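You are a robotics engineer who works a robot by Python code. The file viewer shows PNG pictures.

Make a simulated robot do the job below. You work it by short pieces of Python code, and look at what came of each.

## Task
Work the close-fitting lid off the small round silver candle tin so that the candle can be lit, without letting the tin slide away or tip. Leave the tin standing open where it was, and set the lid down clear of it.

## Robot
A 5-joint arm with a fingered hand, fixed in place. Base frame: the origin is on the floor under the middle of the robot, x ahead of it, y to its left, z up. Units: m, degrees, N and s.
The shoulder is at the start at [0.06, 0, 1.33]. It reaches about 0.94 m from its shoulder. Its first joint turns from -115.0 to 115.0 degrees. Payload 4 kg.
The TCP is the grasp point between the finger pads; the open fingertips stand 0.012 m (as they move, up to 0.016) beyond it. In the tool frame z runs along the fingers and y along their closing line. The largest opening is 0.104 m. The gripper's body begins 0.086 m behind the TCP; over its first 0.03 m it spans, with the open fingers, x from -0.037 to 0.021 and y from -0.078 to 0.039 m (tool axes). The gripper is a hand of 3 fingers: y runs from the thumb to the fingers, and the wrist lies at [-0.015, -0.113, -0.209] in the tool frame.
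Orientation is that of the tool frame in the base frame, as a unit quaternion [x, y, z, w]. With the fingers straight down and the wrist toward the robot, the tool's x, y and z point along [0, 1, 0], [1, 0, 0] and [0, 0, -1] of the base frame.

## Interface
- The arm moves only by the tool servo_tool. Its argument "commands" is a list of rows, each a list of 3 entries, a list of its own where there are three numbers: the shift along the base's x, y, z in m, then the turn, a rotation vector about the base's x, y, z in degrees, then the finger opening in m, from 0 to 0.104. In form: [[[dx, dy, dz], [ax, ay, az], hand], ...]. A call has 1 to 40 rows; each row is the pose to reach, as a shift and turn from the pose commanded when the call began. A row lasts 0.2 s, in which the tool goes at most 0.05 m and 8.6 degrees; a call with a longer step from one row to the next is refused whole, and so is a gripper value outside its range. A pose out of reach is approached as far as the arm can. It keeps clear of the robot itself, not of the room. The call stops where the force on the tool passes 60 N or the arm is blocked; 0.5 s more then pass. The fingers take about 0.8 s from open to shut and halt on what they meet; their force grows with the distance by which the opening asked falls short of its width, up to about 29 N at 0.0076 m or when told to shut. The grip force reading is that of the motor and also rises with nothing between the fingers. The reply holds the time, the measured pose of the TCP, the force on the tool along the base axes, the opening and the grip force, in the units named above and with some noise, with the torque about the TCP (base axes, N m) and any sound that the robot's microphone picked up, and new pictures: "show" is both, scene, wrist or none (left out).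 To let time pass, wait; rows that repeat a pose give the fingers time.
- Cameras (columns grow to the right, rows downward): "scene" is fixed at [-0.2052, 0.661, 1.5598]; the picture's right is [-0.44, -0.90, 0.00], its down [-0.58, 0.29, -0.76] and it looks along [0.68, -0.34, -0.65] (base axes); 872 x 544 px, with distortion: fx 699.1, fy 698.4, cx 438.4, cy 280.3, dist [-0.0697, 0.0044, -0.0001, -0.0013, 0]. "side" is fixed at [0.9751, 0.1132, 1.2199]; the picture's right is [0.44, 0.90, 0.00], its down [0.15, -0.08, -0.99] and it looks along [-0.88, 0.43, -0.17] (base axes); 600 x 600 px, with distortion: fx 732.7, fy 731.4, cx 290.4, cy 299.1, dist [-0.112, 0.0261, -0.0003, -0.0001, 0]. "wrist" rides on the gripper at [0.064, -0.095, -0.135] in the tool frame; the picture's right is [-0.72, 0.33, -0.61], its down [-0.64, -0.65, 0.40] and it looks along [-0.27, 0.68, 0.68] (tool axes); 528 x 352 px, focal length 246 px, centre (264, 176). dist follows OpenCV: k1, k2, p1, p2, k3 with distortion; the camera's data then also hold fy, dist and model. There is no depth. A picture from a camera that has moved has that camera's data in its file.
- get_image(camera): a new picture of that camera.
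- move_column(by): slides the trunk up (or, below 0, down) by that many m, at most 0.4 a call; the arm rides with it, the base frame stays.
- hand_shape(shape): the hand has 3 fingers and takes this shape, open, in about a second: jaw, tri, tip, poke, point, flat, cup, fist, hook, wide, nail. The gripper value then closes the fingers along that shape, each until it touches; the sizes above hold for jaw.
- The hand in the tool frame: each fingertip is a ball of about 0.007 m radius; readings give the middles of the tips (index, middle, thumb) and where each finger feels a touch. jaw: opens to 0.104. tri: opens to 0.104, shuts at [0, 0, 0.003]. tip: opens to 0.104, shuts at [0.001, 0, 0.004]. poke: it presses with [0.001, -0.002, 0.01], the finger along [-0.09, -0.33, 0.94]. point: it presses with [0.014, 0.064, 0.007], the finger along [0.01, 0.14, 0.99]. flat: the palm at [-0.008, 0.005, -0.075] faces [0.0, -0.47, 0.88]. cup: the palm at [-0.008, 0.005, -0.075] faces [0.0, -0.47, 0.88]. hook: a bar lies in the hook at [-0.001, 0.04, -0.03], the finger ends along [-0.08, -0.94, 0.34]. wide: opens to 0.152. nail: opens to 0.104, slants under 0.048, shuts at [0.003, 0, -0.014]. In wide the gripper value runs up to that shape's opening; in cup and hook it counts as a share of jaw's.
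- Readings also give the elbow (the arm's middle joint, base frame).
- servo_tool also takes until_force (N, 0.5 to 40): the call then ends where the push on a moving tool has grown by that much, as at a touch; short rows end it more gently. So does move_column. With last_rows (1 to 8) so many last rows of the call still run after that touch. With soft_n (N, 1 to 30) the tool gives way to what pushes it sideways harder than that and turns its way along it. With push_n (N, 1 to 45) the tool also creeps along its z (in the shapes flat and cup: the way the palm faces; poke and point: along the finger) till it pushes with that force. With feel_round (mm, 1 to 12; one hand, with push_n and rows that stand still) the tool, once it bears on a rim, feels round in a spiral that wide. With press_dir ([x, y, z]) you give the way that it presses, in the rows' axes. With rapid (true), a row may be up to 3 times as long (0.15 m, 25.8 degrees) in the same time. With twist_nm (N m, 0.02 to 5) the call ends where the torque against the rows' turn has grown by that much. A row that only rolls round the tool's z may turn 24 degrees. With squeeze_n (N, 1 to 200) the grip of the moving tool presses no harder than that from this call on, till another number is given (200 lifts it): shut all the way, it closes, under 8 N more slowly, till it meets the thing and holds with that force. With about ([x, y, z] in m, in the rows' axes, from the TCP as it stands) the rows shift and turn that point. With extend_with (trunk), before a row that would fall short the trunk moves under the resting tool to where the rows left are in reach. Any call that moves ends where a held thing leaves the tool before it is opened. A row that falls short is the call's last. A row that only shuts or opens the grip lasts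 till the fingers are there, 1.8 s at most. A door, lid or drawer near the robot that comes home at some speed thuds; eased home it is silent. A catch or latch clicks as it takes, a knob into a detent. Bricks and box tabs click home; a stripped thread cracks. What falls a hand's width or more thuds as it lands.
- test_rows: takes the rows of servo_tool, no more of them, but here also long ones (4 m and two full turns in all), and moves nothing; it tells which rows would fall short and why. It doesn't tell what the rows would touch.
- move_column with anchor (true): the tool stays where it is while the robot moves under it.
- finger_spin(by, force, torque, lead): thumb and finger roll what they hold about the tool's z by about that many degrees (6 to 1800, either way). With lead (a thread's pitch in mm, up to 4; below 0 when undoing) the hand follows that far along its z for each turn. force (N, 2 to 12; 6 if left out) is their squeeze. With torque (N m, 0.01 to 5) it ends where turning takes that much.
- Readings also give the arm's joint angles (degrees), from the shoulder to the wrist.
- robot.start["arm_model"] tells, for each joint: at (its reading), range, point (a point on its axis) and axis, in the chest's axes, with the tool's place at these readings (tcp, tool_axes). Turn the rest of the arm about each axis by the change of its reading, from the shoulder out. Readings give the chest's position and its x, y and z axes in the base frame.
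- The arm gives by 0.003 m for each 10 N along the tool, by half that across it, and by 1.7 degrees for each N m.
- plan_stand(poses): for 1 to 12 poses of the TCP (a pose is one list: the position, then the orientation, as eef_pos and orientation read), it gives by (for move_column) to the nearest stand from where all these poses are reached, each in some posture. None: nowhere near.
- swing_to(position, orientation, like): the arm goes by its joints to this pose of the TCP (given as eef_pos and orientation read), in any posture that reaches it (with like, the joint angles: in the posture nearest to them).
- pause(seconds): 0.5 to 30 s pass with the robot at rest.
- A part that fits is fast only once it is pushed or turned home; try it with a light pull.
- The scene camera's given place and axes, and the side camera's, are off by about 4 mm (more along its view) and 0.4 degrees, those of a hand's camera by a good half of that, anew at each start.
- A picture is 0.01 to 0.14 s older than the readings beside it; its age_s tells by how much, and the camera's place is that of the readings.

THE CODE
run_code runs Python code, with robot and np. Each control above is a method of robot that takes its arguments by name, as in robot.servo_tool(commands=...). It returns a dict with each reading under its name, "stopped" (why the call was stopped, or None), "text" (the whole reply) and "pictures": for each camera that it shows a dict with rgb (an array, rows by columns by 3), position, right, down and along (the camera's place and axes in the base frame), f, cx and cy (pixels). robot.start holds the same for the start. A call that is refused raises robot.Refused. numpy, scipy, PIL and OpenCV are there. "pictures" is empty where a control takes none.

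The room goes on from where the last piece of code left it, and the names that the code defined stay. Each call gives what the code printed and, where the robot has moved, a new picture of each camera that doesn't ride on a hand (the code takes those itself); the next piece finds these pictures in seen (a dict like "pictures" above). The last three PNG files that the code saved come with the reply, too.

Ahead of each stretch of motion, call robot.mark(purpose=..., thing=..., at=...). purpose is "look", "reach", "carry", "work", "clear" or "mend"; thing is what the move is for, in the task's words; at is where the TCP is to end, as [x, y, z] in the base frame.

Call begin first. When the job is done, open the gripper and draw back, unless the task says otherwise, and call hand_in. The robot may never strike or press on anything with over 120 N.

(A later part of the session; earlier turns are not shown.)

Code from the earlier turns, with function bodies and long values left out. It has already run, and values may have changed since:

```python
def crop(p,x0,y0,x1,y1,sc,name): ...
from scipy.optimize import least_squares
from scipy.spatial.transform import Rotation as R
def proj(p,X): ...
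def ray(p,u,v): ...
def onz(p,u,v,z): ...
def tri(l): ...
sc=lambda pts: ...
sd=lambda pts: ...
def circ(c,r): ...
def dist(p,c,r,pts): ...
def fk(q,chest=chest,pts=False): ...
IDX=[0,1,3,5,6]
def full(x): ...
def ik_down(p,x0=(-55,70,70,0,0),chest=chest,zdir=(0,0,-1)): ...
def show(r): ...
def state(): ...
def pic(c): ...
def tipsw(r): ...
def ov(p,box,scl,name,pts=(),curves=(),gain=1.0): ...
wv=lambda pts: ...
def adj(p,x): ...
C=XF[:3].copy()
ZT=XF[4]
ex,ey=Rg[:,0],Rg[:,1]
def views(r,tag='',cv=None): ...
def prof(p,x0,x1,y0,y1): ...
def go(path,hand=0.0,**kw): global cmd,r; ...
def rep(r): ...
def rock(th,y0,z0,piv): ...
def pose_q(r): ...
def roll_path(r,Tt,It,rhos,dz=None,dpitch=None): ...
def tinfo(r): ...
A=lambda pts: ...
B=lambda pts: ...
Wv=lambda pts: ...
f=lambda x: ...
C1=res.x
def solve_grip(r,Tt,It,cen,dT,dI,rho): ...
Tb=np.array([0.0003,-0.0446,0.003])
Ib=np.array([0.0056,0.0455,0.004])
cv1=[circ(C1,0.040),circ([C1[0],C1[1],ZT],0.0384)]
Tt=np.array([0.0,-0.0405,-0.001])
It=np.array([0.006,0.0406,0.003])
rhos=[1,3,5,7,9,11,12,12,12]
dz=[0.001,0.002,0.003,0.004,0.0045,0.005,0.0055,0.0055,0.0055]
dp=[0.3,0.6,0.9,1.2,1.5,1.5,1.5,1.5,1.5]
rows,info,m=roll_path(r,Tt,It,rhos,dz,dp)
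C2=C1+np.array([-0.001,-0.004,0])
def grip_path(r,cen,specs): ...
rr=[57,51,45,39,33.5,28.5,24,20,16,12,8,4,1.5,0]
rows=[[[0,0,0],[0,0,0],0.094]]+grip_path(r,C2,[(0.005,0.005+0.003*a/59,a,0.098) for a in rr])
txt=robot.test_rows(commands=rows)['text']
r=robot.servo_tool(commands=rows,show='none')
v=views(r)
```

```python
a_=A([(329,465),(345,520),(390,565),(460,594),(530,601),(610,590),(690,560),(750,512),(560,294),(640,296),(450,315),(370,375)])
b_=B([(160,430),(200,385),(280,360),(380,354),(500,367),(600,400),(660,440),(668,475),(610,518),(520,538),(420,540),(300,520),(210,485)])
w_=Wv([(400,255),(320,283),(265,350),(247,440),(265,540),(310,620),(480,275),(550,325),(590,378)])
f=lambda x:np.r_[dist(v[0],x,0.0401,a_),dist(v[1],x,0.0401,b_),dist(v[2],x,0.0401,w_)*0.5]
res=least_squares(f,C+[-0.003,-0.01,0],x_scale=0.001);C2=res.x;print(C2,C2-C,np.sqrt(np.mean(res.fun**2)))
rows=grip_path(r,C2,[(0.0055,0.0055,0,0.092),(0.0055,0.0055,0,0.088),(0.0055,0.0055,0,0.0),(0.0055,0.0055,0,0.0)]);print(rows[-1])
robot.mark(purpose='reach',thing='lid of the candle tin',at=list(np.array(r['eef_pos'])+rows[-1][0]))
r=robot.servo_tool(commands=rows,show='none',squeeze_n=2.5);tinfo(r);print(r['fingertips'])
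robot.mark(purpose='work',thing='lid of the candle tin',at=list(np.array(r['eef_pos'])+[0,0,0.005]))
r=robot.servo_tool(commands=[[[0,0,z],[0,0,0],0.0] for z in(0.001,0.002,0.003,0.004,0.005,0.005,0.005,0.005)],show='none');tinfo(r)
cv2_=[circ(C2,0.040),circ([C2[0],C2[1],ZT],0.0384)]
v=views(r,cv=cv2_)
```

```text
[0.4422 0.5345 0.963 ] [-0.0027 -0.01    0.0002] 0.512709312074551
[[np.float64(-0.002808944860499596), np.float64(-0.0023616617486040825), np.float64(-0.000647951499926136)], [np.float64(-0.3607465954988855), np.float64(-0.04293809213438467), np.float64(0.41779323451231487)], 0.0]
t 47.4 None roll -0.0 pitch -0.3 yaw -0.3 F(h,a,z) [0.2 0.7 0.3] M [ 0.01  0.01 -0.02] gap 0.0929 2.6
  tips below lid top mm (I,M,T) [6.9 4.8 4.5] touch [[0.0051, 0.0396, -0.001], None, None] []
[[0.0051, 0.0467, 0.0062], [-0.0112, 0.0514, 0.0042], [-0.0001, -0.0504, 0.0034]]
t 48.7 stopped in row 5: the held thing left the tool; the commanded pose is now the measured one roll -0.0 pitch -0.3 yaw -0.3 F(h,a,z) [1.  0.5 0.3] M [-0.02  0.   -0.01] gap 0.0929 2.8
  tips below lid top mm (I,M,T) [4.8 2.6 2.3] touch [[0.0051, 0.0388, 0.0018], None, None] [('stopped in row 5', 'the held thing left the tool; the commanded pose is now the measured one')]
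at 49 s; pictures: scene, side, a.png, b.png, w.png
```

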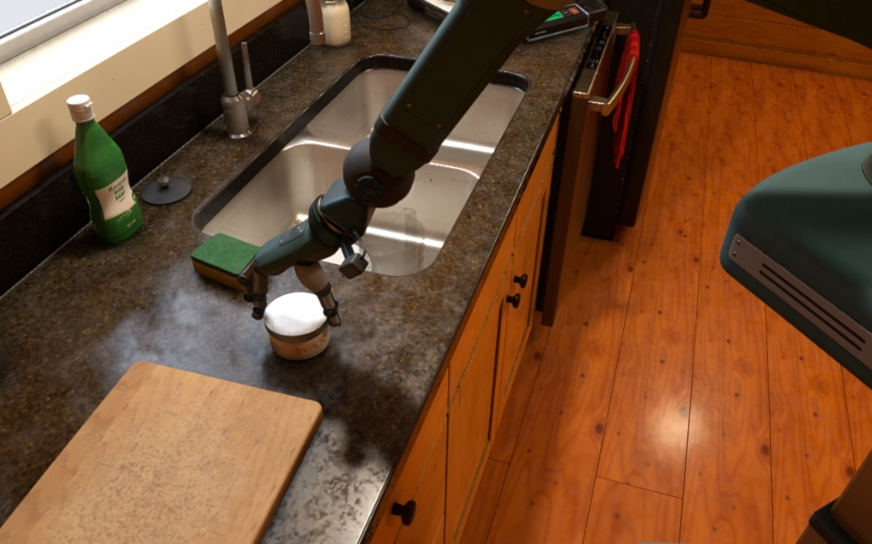

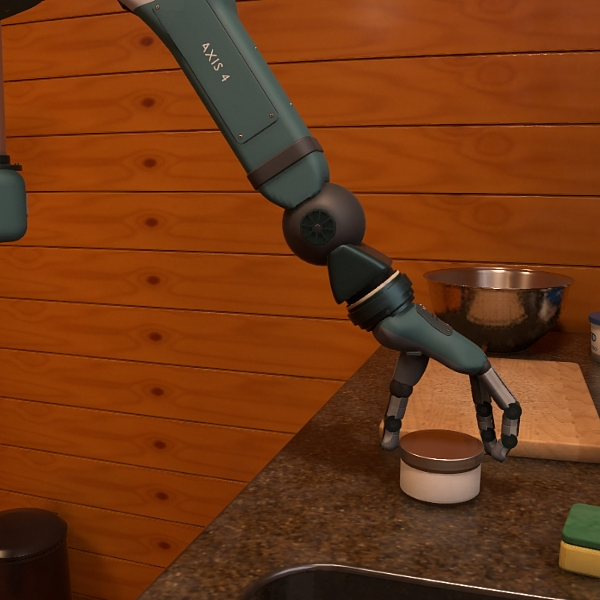

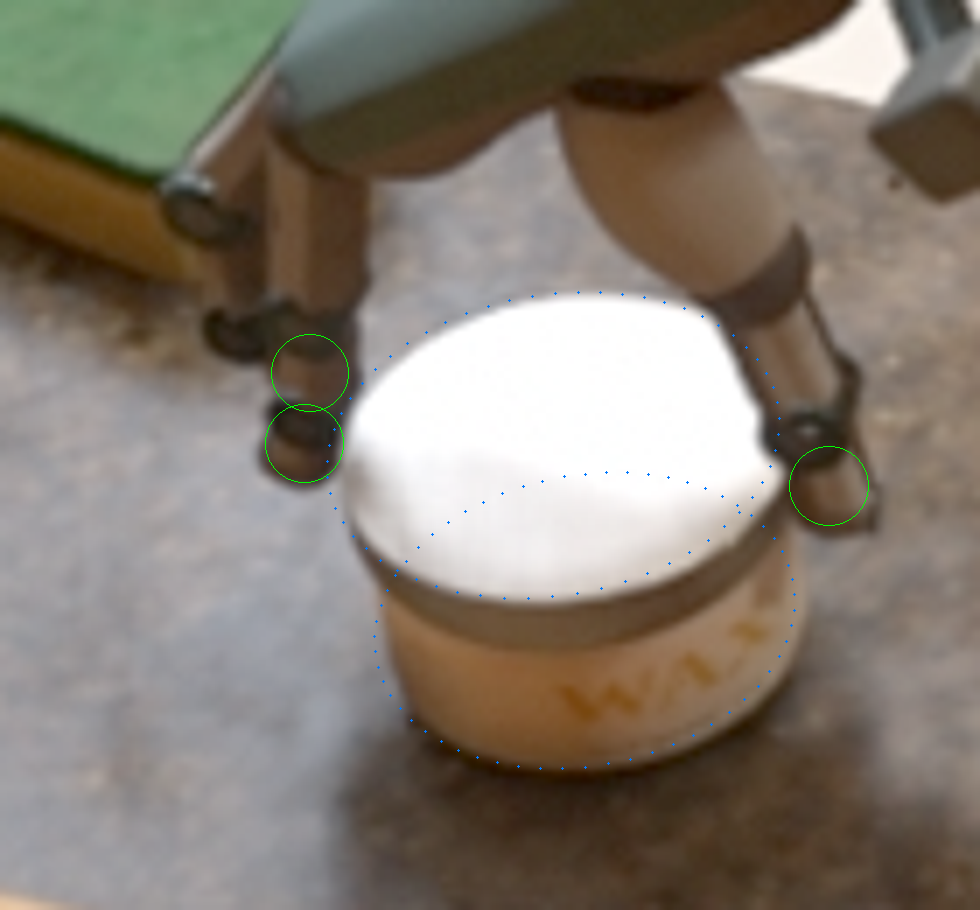

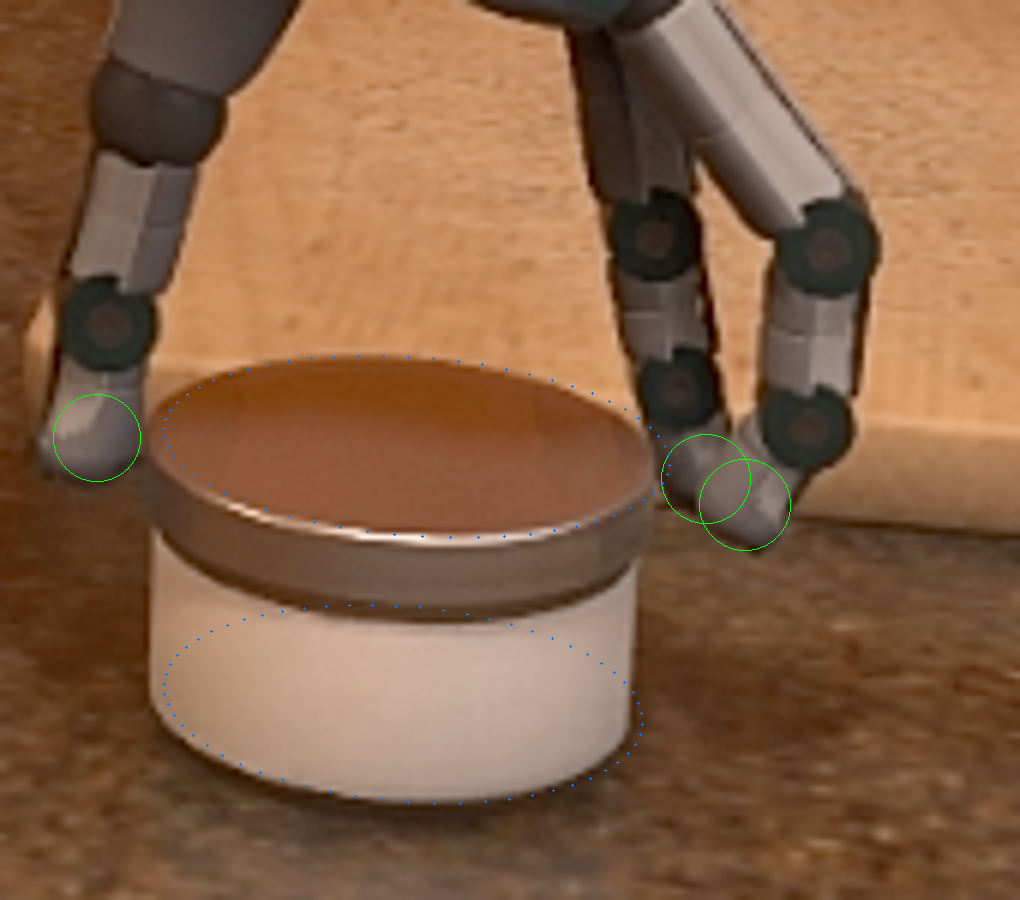

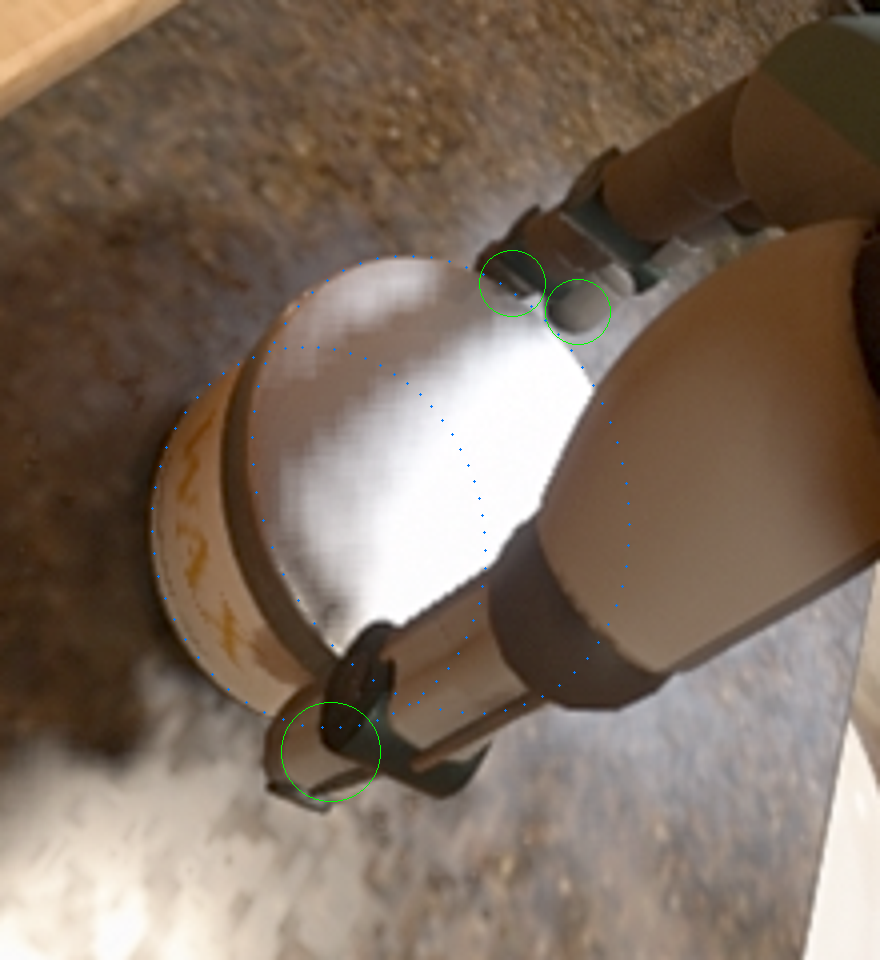

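```python
C2=C2-0.0022*ey
rows=grip_path(r,C2,[(0.004,0.004,0,0.097),(0.0055,0.0055,0,0.092),(0.0055,0.0055,0,0.0),(0.0055,0.0055,0,0.0)]);print(rows[-1])
robot.mark(purpose='mend',thing='lid of the candle tin',at=list(np.array(r['eef_pos'])+rows[-1][0]))
r=robot.servo_tool(commands=rows,show='none',squeeze_n=5);tinfo(r);print(r['fingertips'])
if r.get('touch') and r['touch'][2] is not None and (r['touch'][0] is not None or r['touch'][1] is not None):
    robot.mark(purpose='work',thing='lid of the candle tin',at=list(np.array(r['eef_pos'])+[0,0,0.005]))
    r=robot.servo_tool(commands=[[[0,0,z],[0,0,0],0.0] for z in(0.001,0.002,0.003,0.004,0.005,0.005,0.005,0.005)],show='none');tinfo(r)
cv2_=[circ(C2,0.040),circ([C2[0],C2[1],ZT],0.0384)]
v=views(r,cv=cv2_)
```

```text
[[np.float64(-0.002418603432936983), np.float64(-0.0012296153739222992), np.float64(-0.0033479514999253945)], [np.float64(0.34637803084349744), np.float64(-0.2666435869559577), np.float64(0.11282567773186014)], 0.0]
t 50.4 None roll 0.0 pitch -0.8 yaw -0.3 F(h,a,z) [ 0.1 -0.8  0.4] M [-0.02 -0.03  0.01] gap 0.0848 4.9
  tips below lid top mm (I,M,T) [7.  5.1 5.3] touch [[0.006, 0.0409, -0.0014], [-0.0107, 0.04, 0.004], [-0.0011, -0.0392, 0.0029]] []
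[[0.006, 0.0491, 0.0062], [-0.0109, 0.0467, 0.0042], [0.0001, -0.0467, 0.0031]]
t 52.1 None roll -0.0 pitch -0.7 yaw -0.3 F(h,a,z) [-0.5  0.  -1.3] M [ 0.01 -0.02  0.01] gap 0.0851 5.5
  tips below lid top mm (I,M,T) [2.4 0.6 0.5] touch [[0.0062, 0.0408, -0.0007], [-0.0107, 0.041, 0.0042], [-0.0008, -0.0398, 0.0027]] []
at 52 s; pictures: scene, side, a.png, b.png, w.png
```

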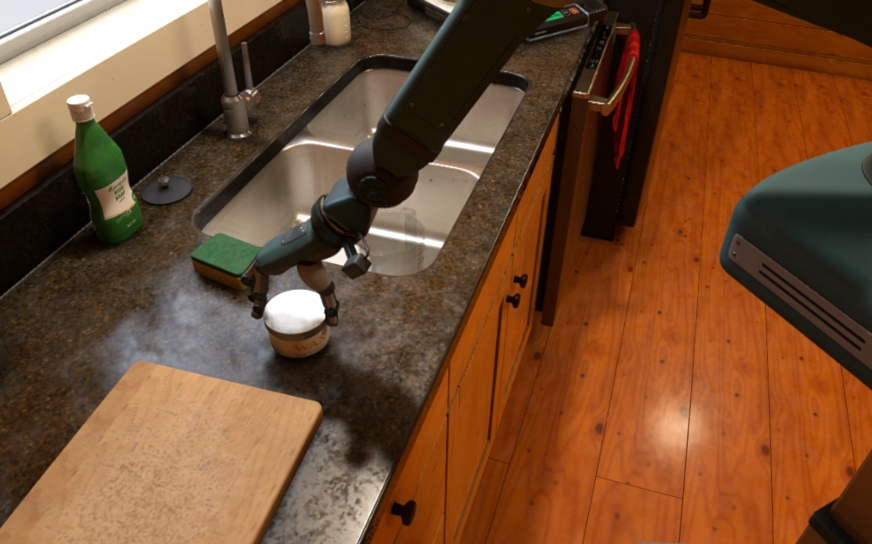

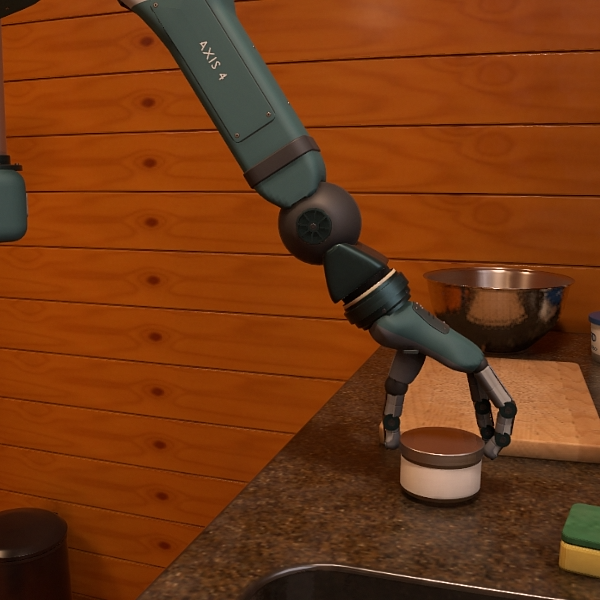

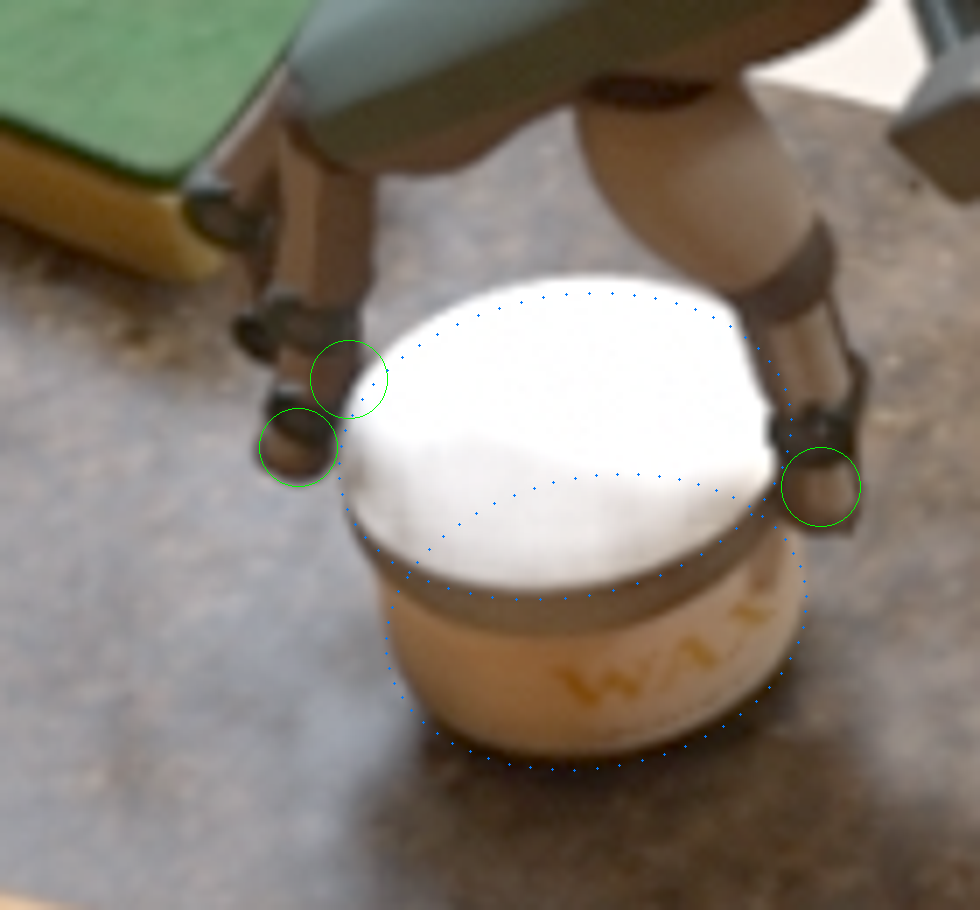

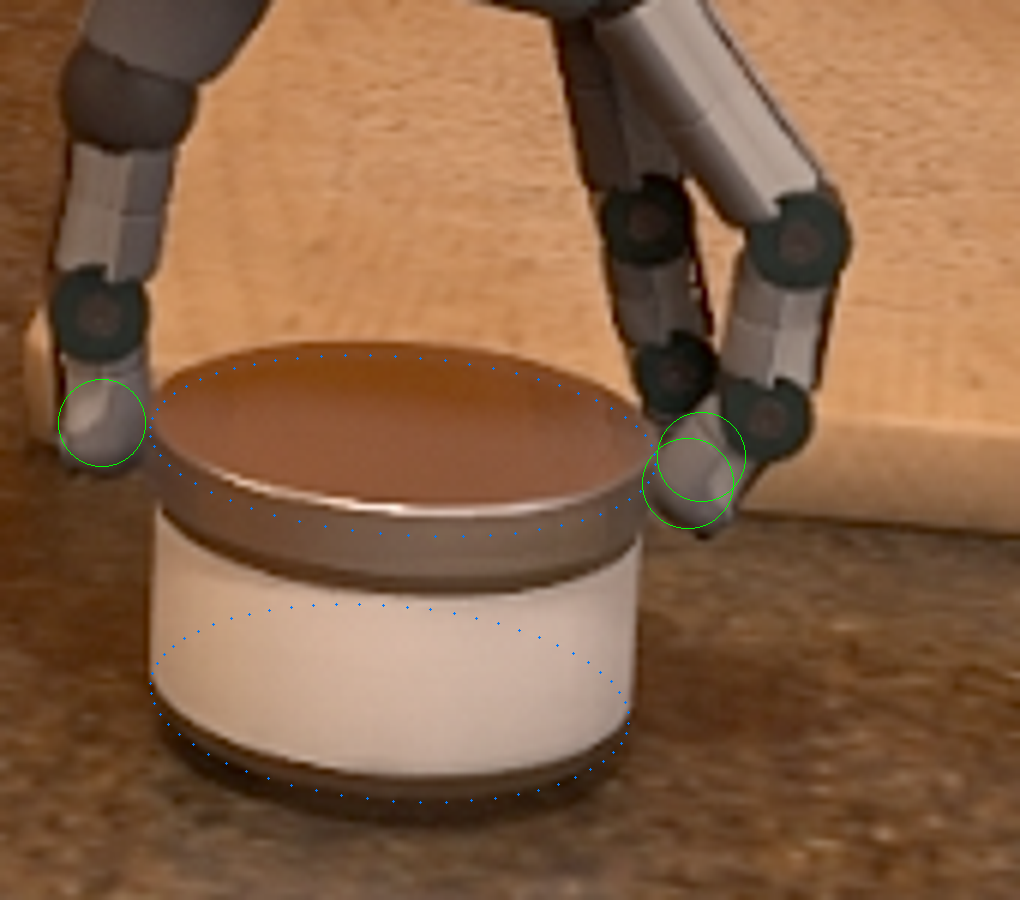

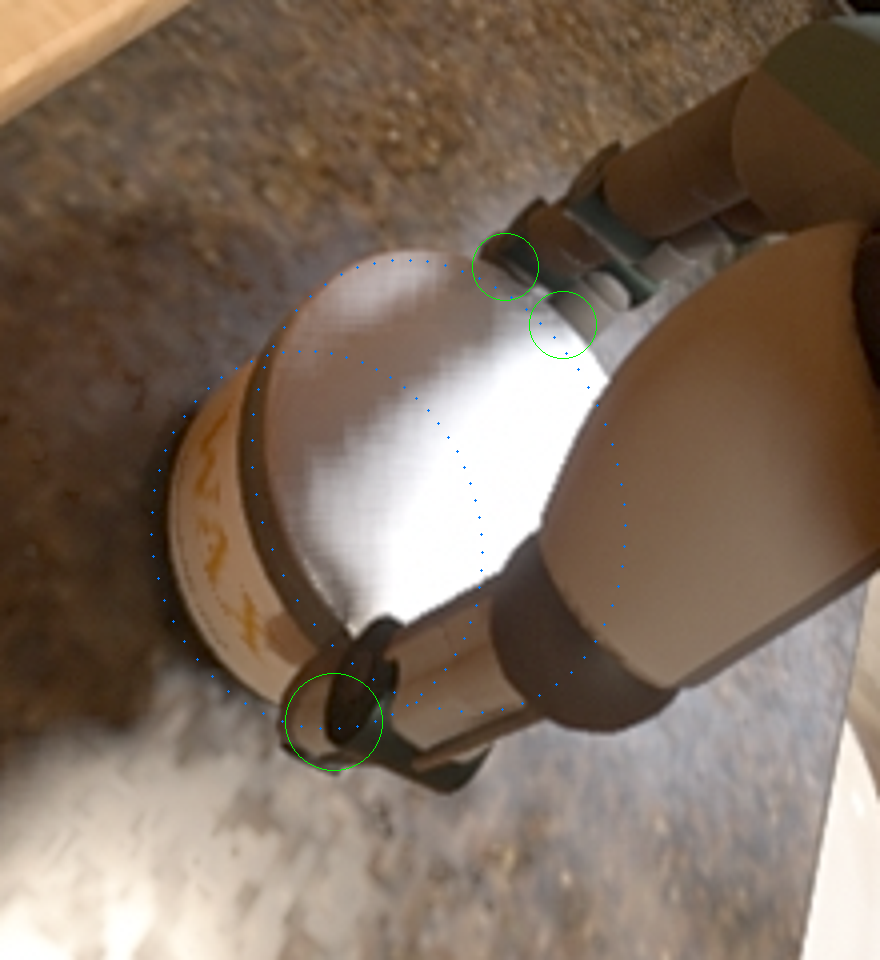

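```python
sh=np.array([0.008,0.003,0])
robot.mark(purpose='mend',thing='candle tin',at=list(np.array(r['eef_pos'])+sh+[0,0,-0.005]))
rows=[[list(sh*a+[0,0,z]),[0,0,0],o] for a,z,o in[(0.5,0,0),(1,-0.002,0),(1,-0.005,0),(1,-0.0055,0),(1,-0.0055,0.098)]]
r=robot.servo_tool(commands=rows,show='none',squeeze_n=200);tinfo(r);print(r['fingertips'])
C3=C2+sh;cv3=[circ(C3,0.040),circ([C3[0],C3[1],ZT],0.0384)]
v=views(r,cv=cv3)
```

```text
t 54.1 None roll 0.0 pitch -0.7 yaw -0.5 F(h,a,z) [ 0.6 -0.3 -0.7] M [0.   0.02 0.  ] gap 0.0975 0.0
  tips below lid top mm (I,M,T) [5.1 5.9 5.4] touch None []
[[0.0056, 0.057, 0.0031], [-0.0112, 0.0553, 0.0038], [0.0004, -0.0569, 0.0019]]
at 54 s; pictures: scene, side, a.png, b.png, w.png
```

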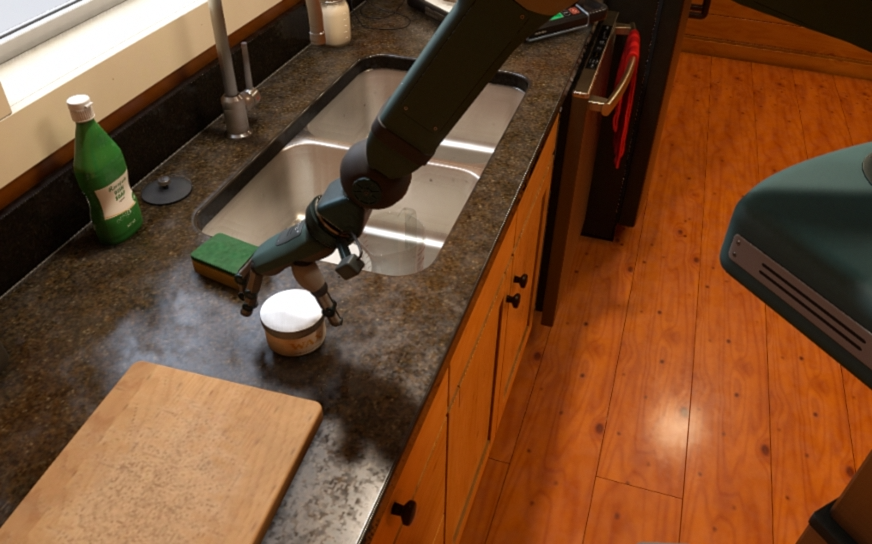

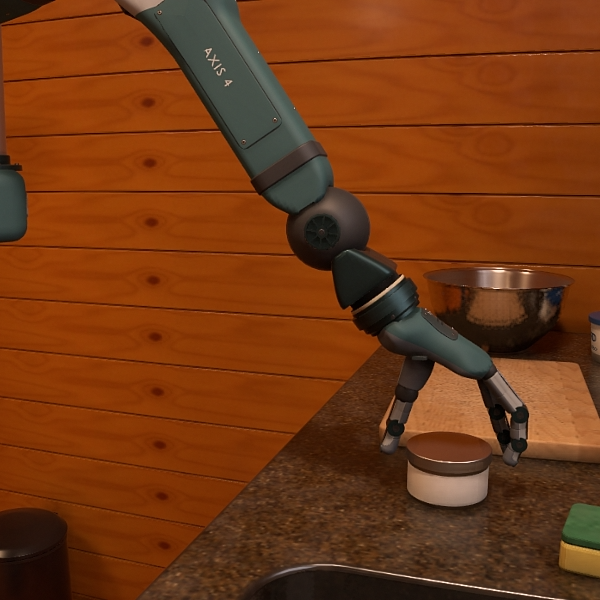

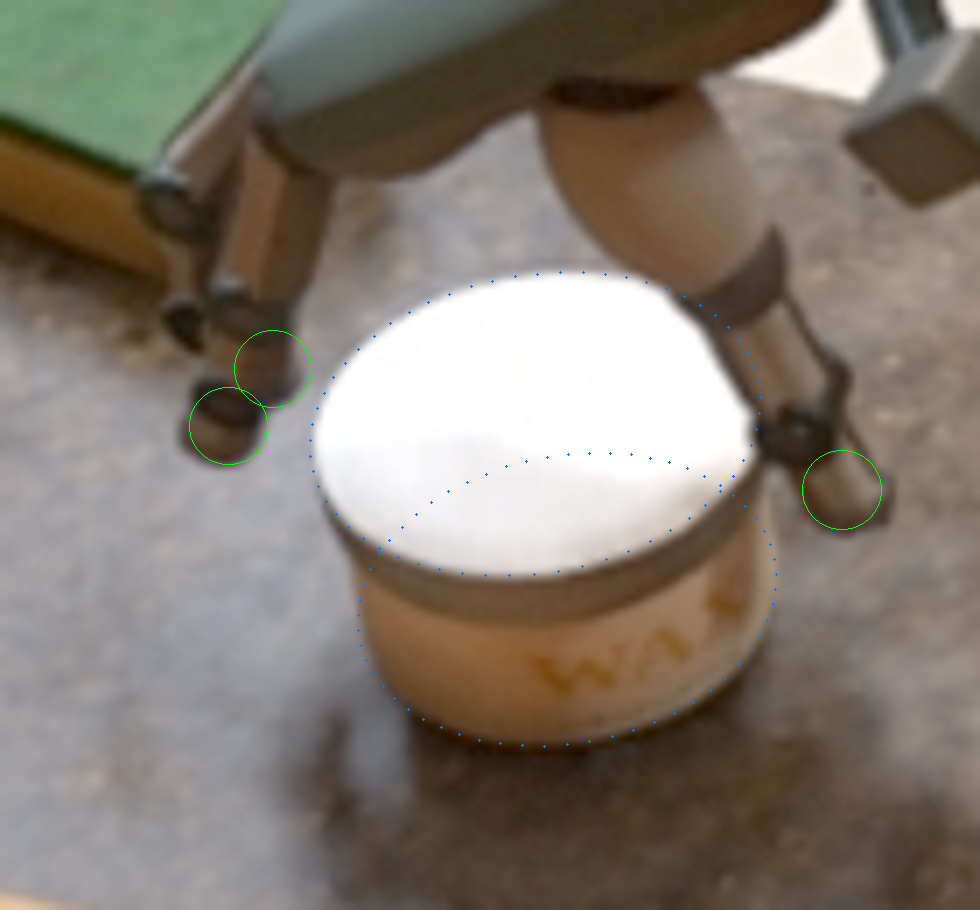

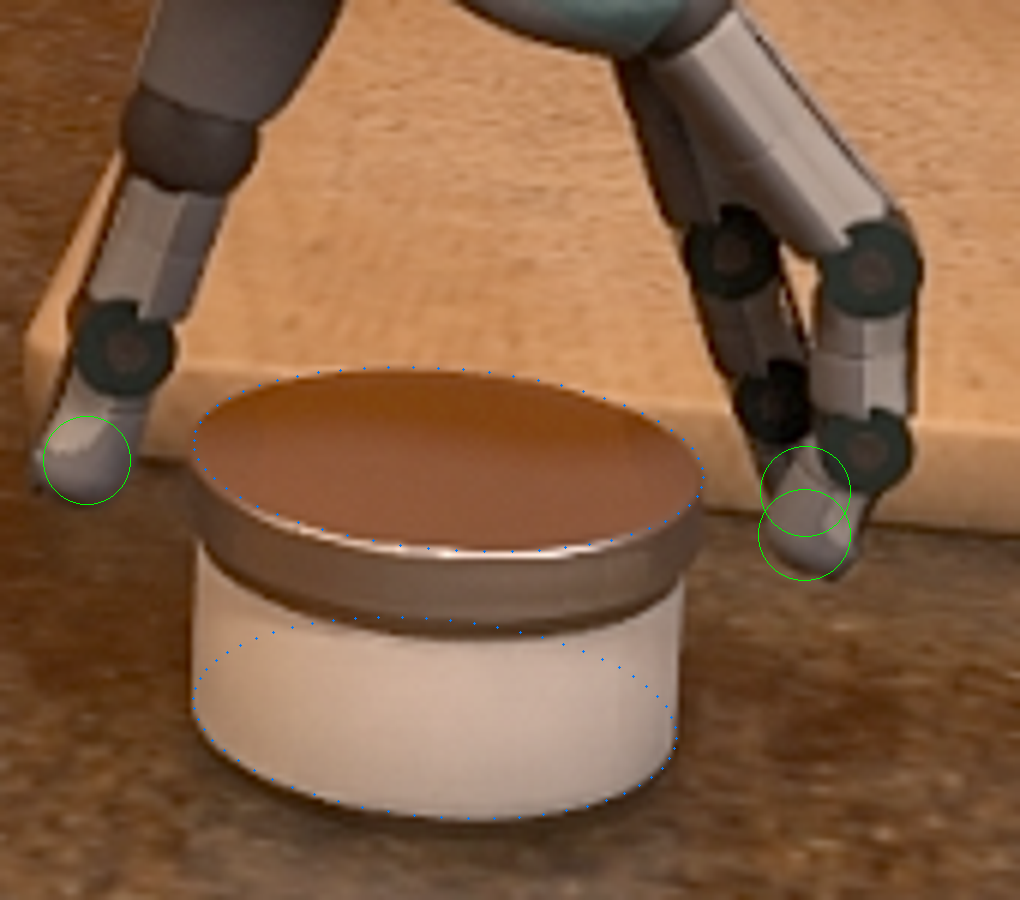

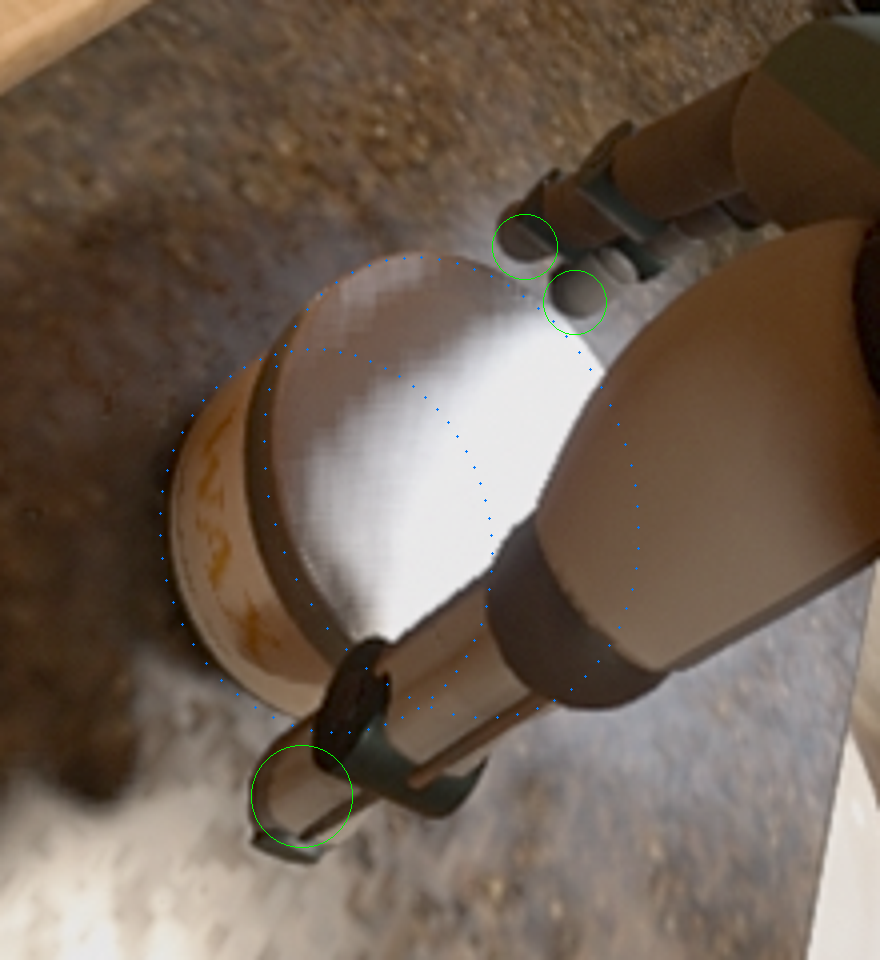

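```python
az=np.radians(53.5-22);hh=np.array([-np.sin(az),np.cos(az),0])
rows=grip_path(r,C3+0.0015*hh,[(0.0055,0.007,3,0.097),(0.006,0.009,7,0.095),(0.006,0.011,11,0.093),(0.006,0.0125,14,0.090),(0.006,0.0125,14,0.0),(0.006,0.0125,14,0.0),(0.006,0.0125,14,0.0)])
robot.mark(purpose='mend',thing='lid of the candle tin',at=list(np.array(r['eef_pos'])+rows[-1][0]))
r=robot.servo_tool(commands=rows,show='none');tinfo(r);print(r['fingertips'])
v=views(r,cv=cv3)
```

```text
t 56.3 None roll 13.9 pitch 4.3 yaw -21.1 F(h,a,z) [-0.1  0.2  0.3] M [-0.01  0.02  0.  ] gap 0.0847 28.8
  tips below lid top mm (I,M,T) [14.2 17.   7.5] touch [[0.0066, 0.04, -0.0079], [-0.0113, 0.0403, 0.0016], [0.0, -0.0396, 0.0009]] []
[[0.0059, 0.0466, 0.0059], [-0.0126, 0.0447, 0.0043], [0.0008, -0.0441, 0.0047]]
at 56 s; pictures: scene, side, a.png, b.png, w.png
```

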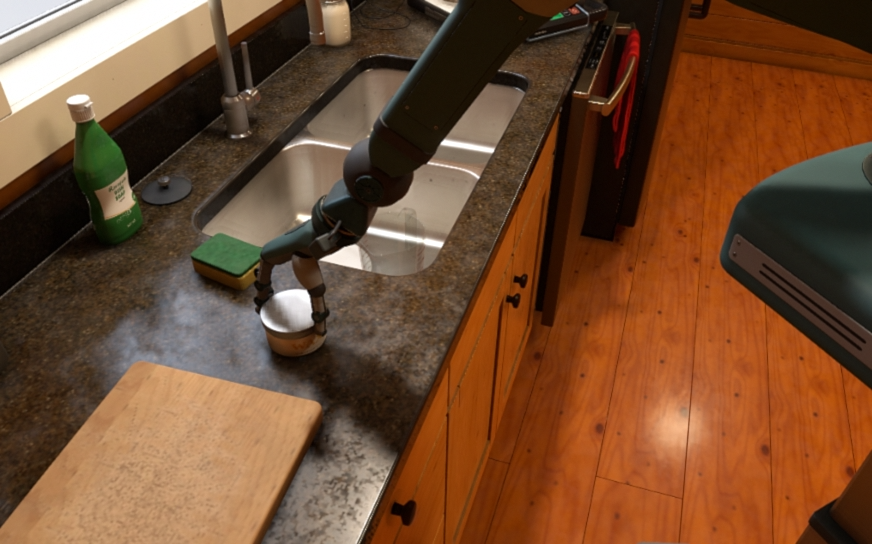

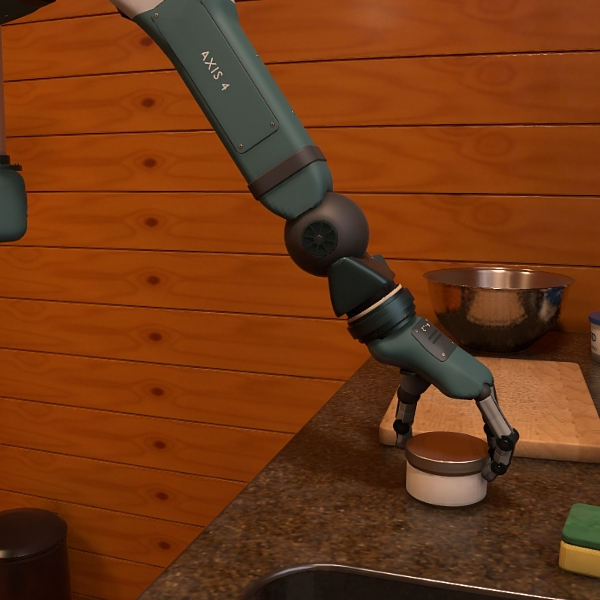

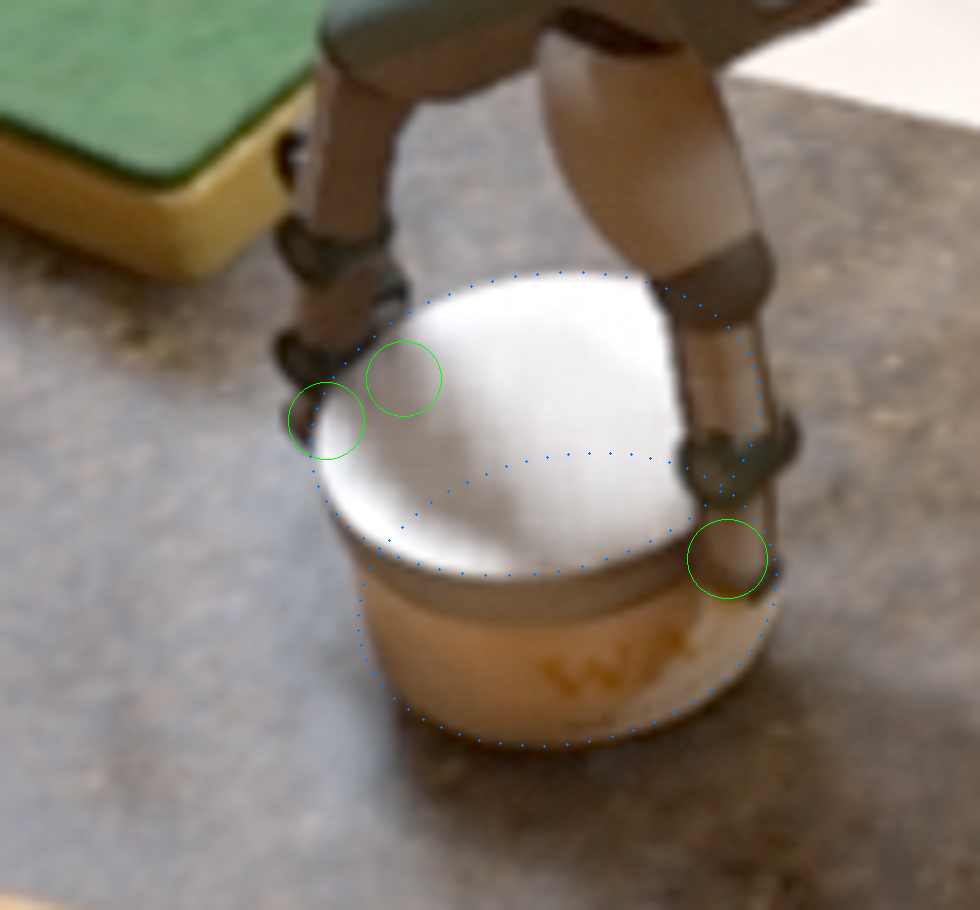

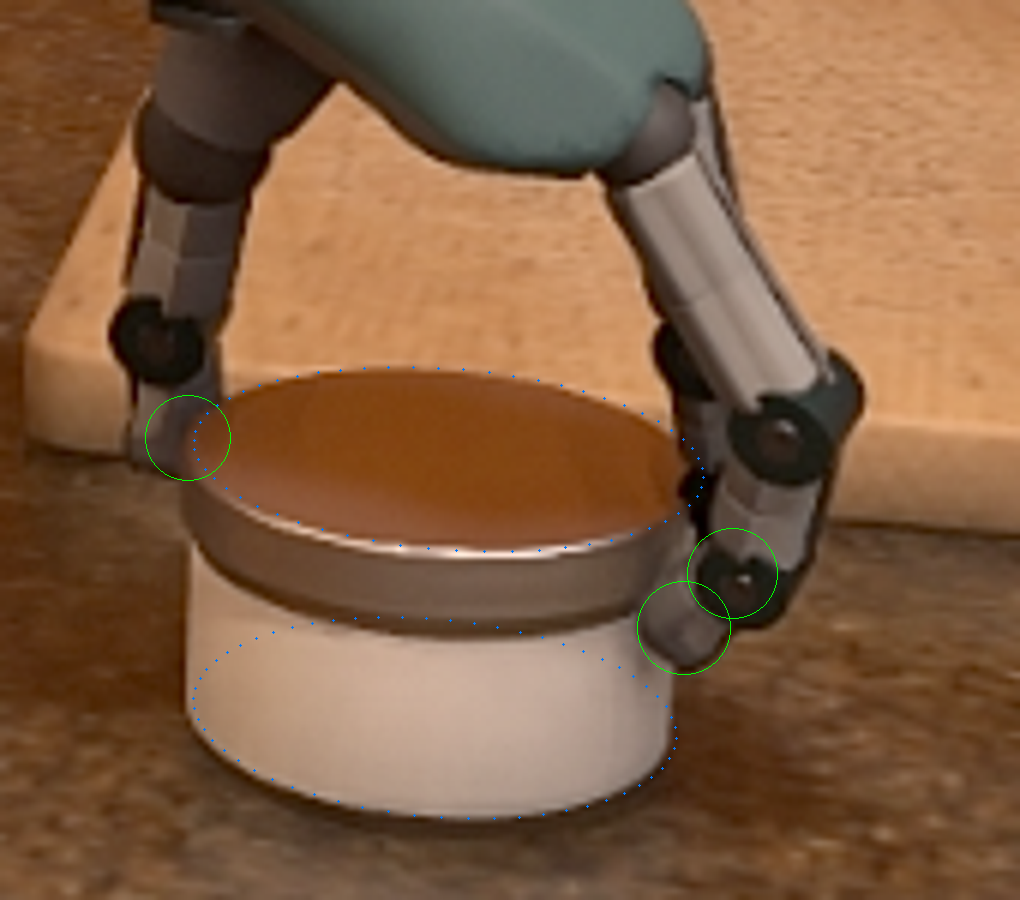

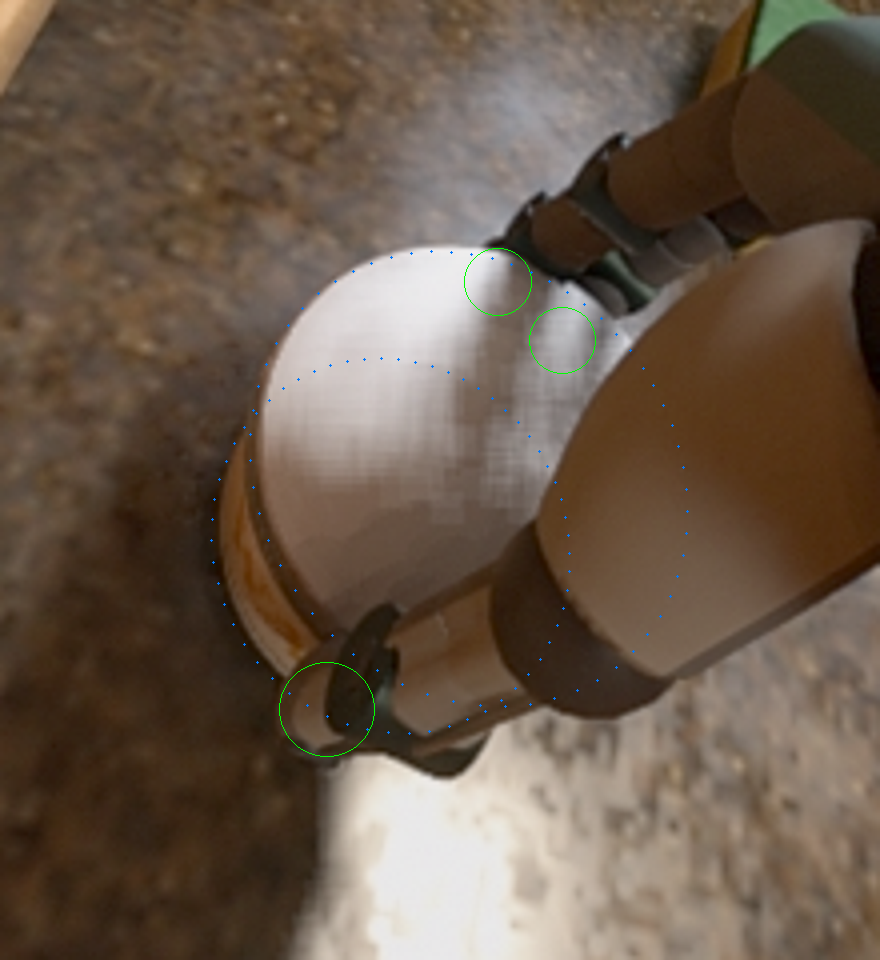

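```python
az=np.radians(53.5-32);hh=np.array([-np.sin(az),np.cos(az),0])
rows=[[[0,0,0],[0,0,0],0.092]]+grip_path(r,C3+0.0015*hh,[(0.006,0.0115,19,0.092),(0.006,0.0100,24,0.088),(0.006,0.010,24,0.084),(0.006,0.010,24,0.0),(0.006,0.010,24,0.0),(0.006,0.010,24,0.0)])
print(np.round([np.degrees((R.from_rotvec(b[1],degrees=True)*R.from_rotvec(a[1],degrees=True).inv()).magnitude()) for a,b in zip(rows[:-1],rows[1:])],1))
robot.mark(purpose='mend',thing='lid of the candle tin',at=list(np.array(r['eef_pos'])+rows[-1][0]))
r=robot.servo_tool(commands=rows,show='none');tinfo(r);print(r['fingertips'])
v=views(r,cv=cv3)
```

```text
[8.6 7.3 0.  0.  0.  0. ]
t 58.1 stopped in row 3: the held thing left the tool; the commanded pose is now the measured one roll 24.0 pitch 3.5 yaw -32.8 F(h,a,z) [-0.3 -1.1 -0.1] M [-0.02  0.02  0.01] gap 0.0884 0.0
  tips below lid top mm (I,M,T) [10.1 17.5  5.7] touch None [('stopped in row 3', 'the held thing left the tool; the commanded pose is now the measured one')]
[[0.0058, 0.0524, 0.0034], [-0.0106, 0.0522, 0.0043], [0.0, -0.0545, 0.0031]]
at 58 s; pictures: scene, side, a.png, b.png, w.png
```

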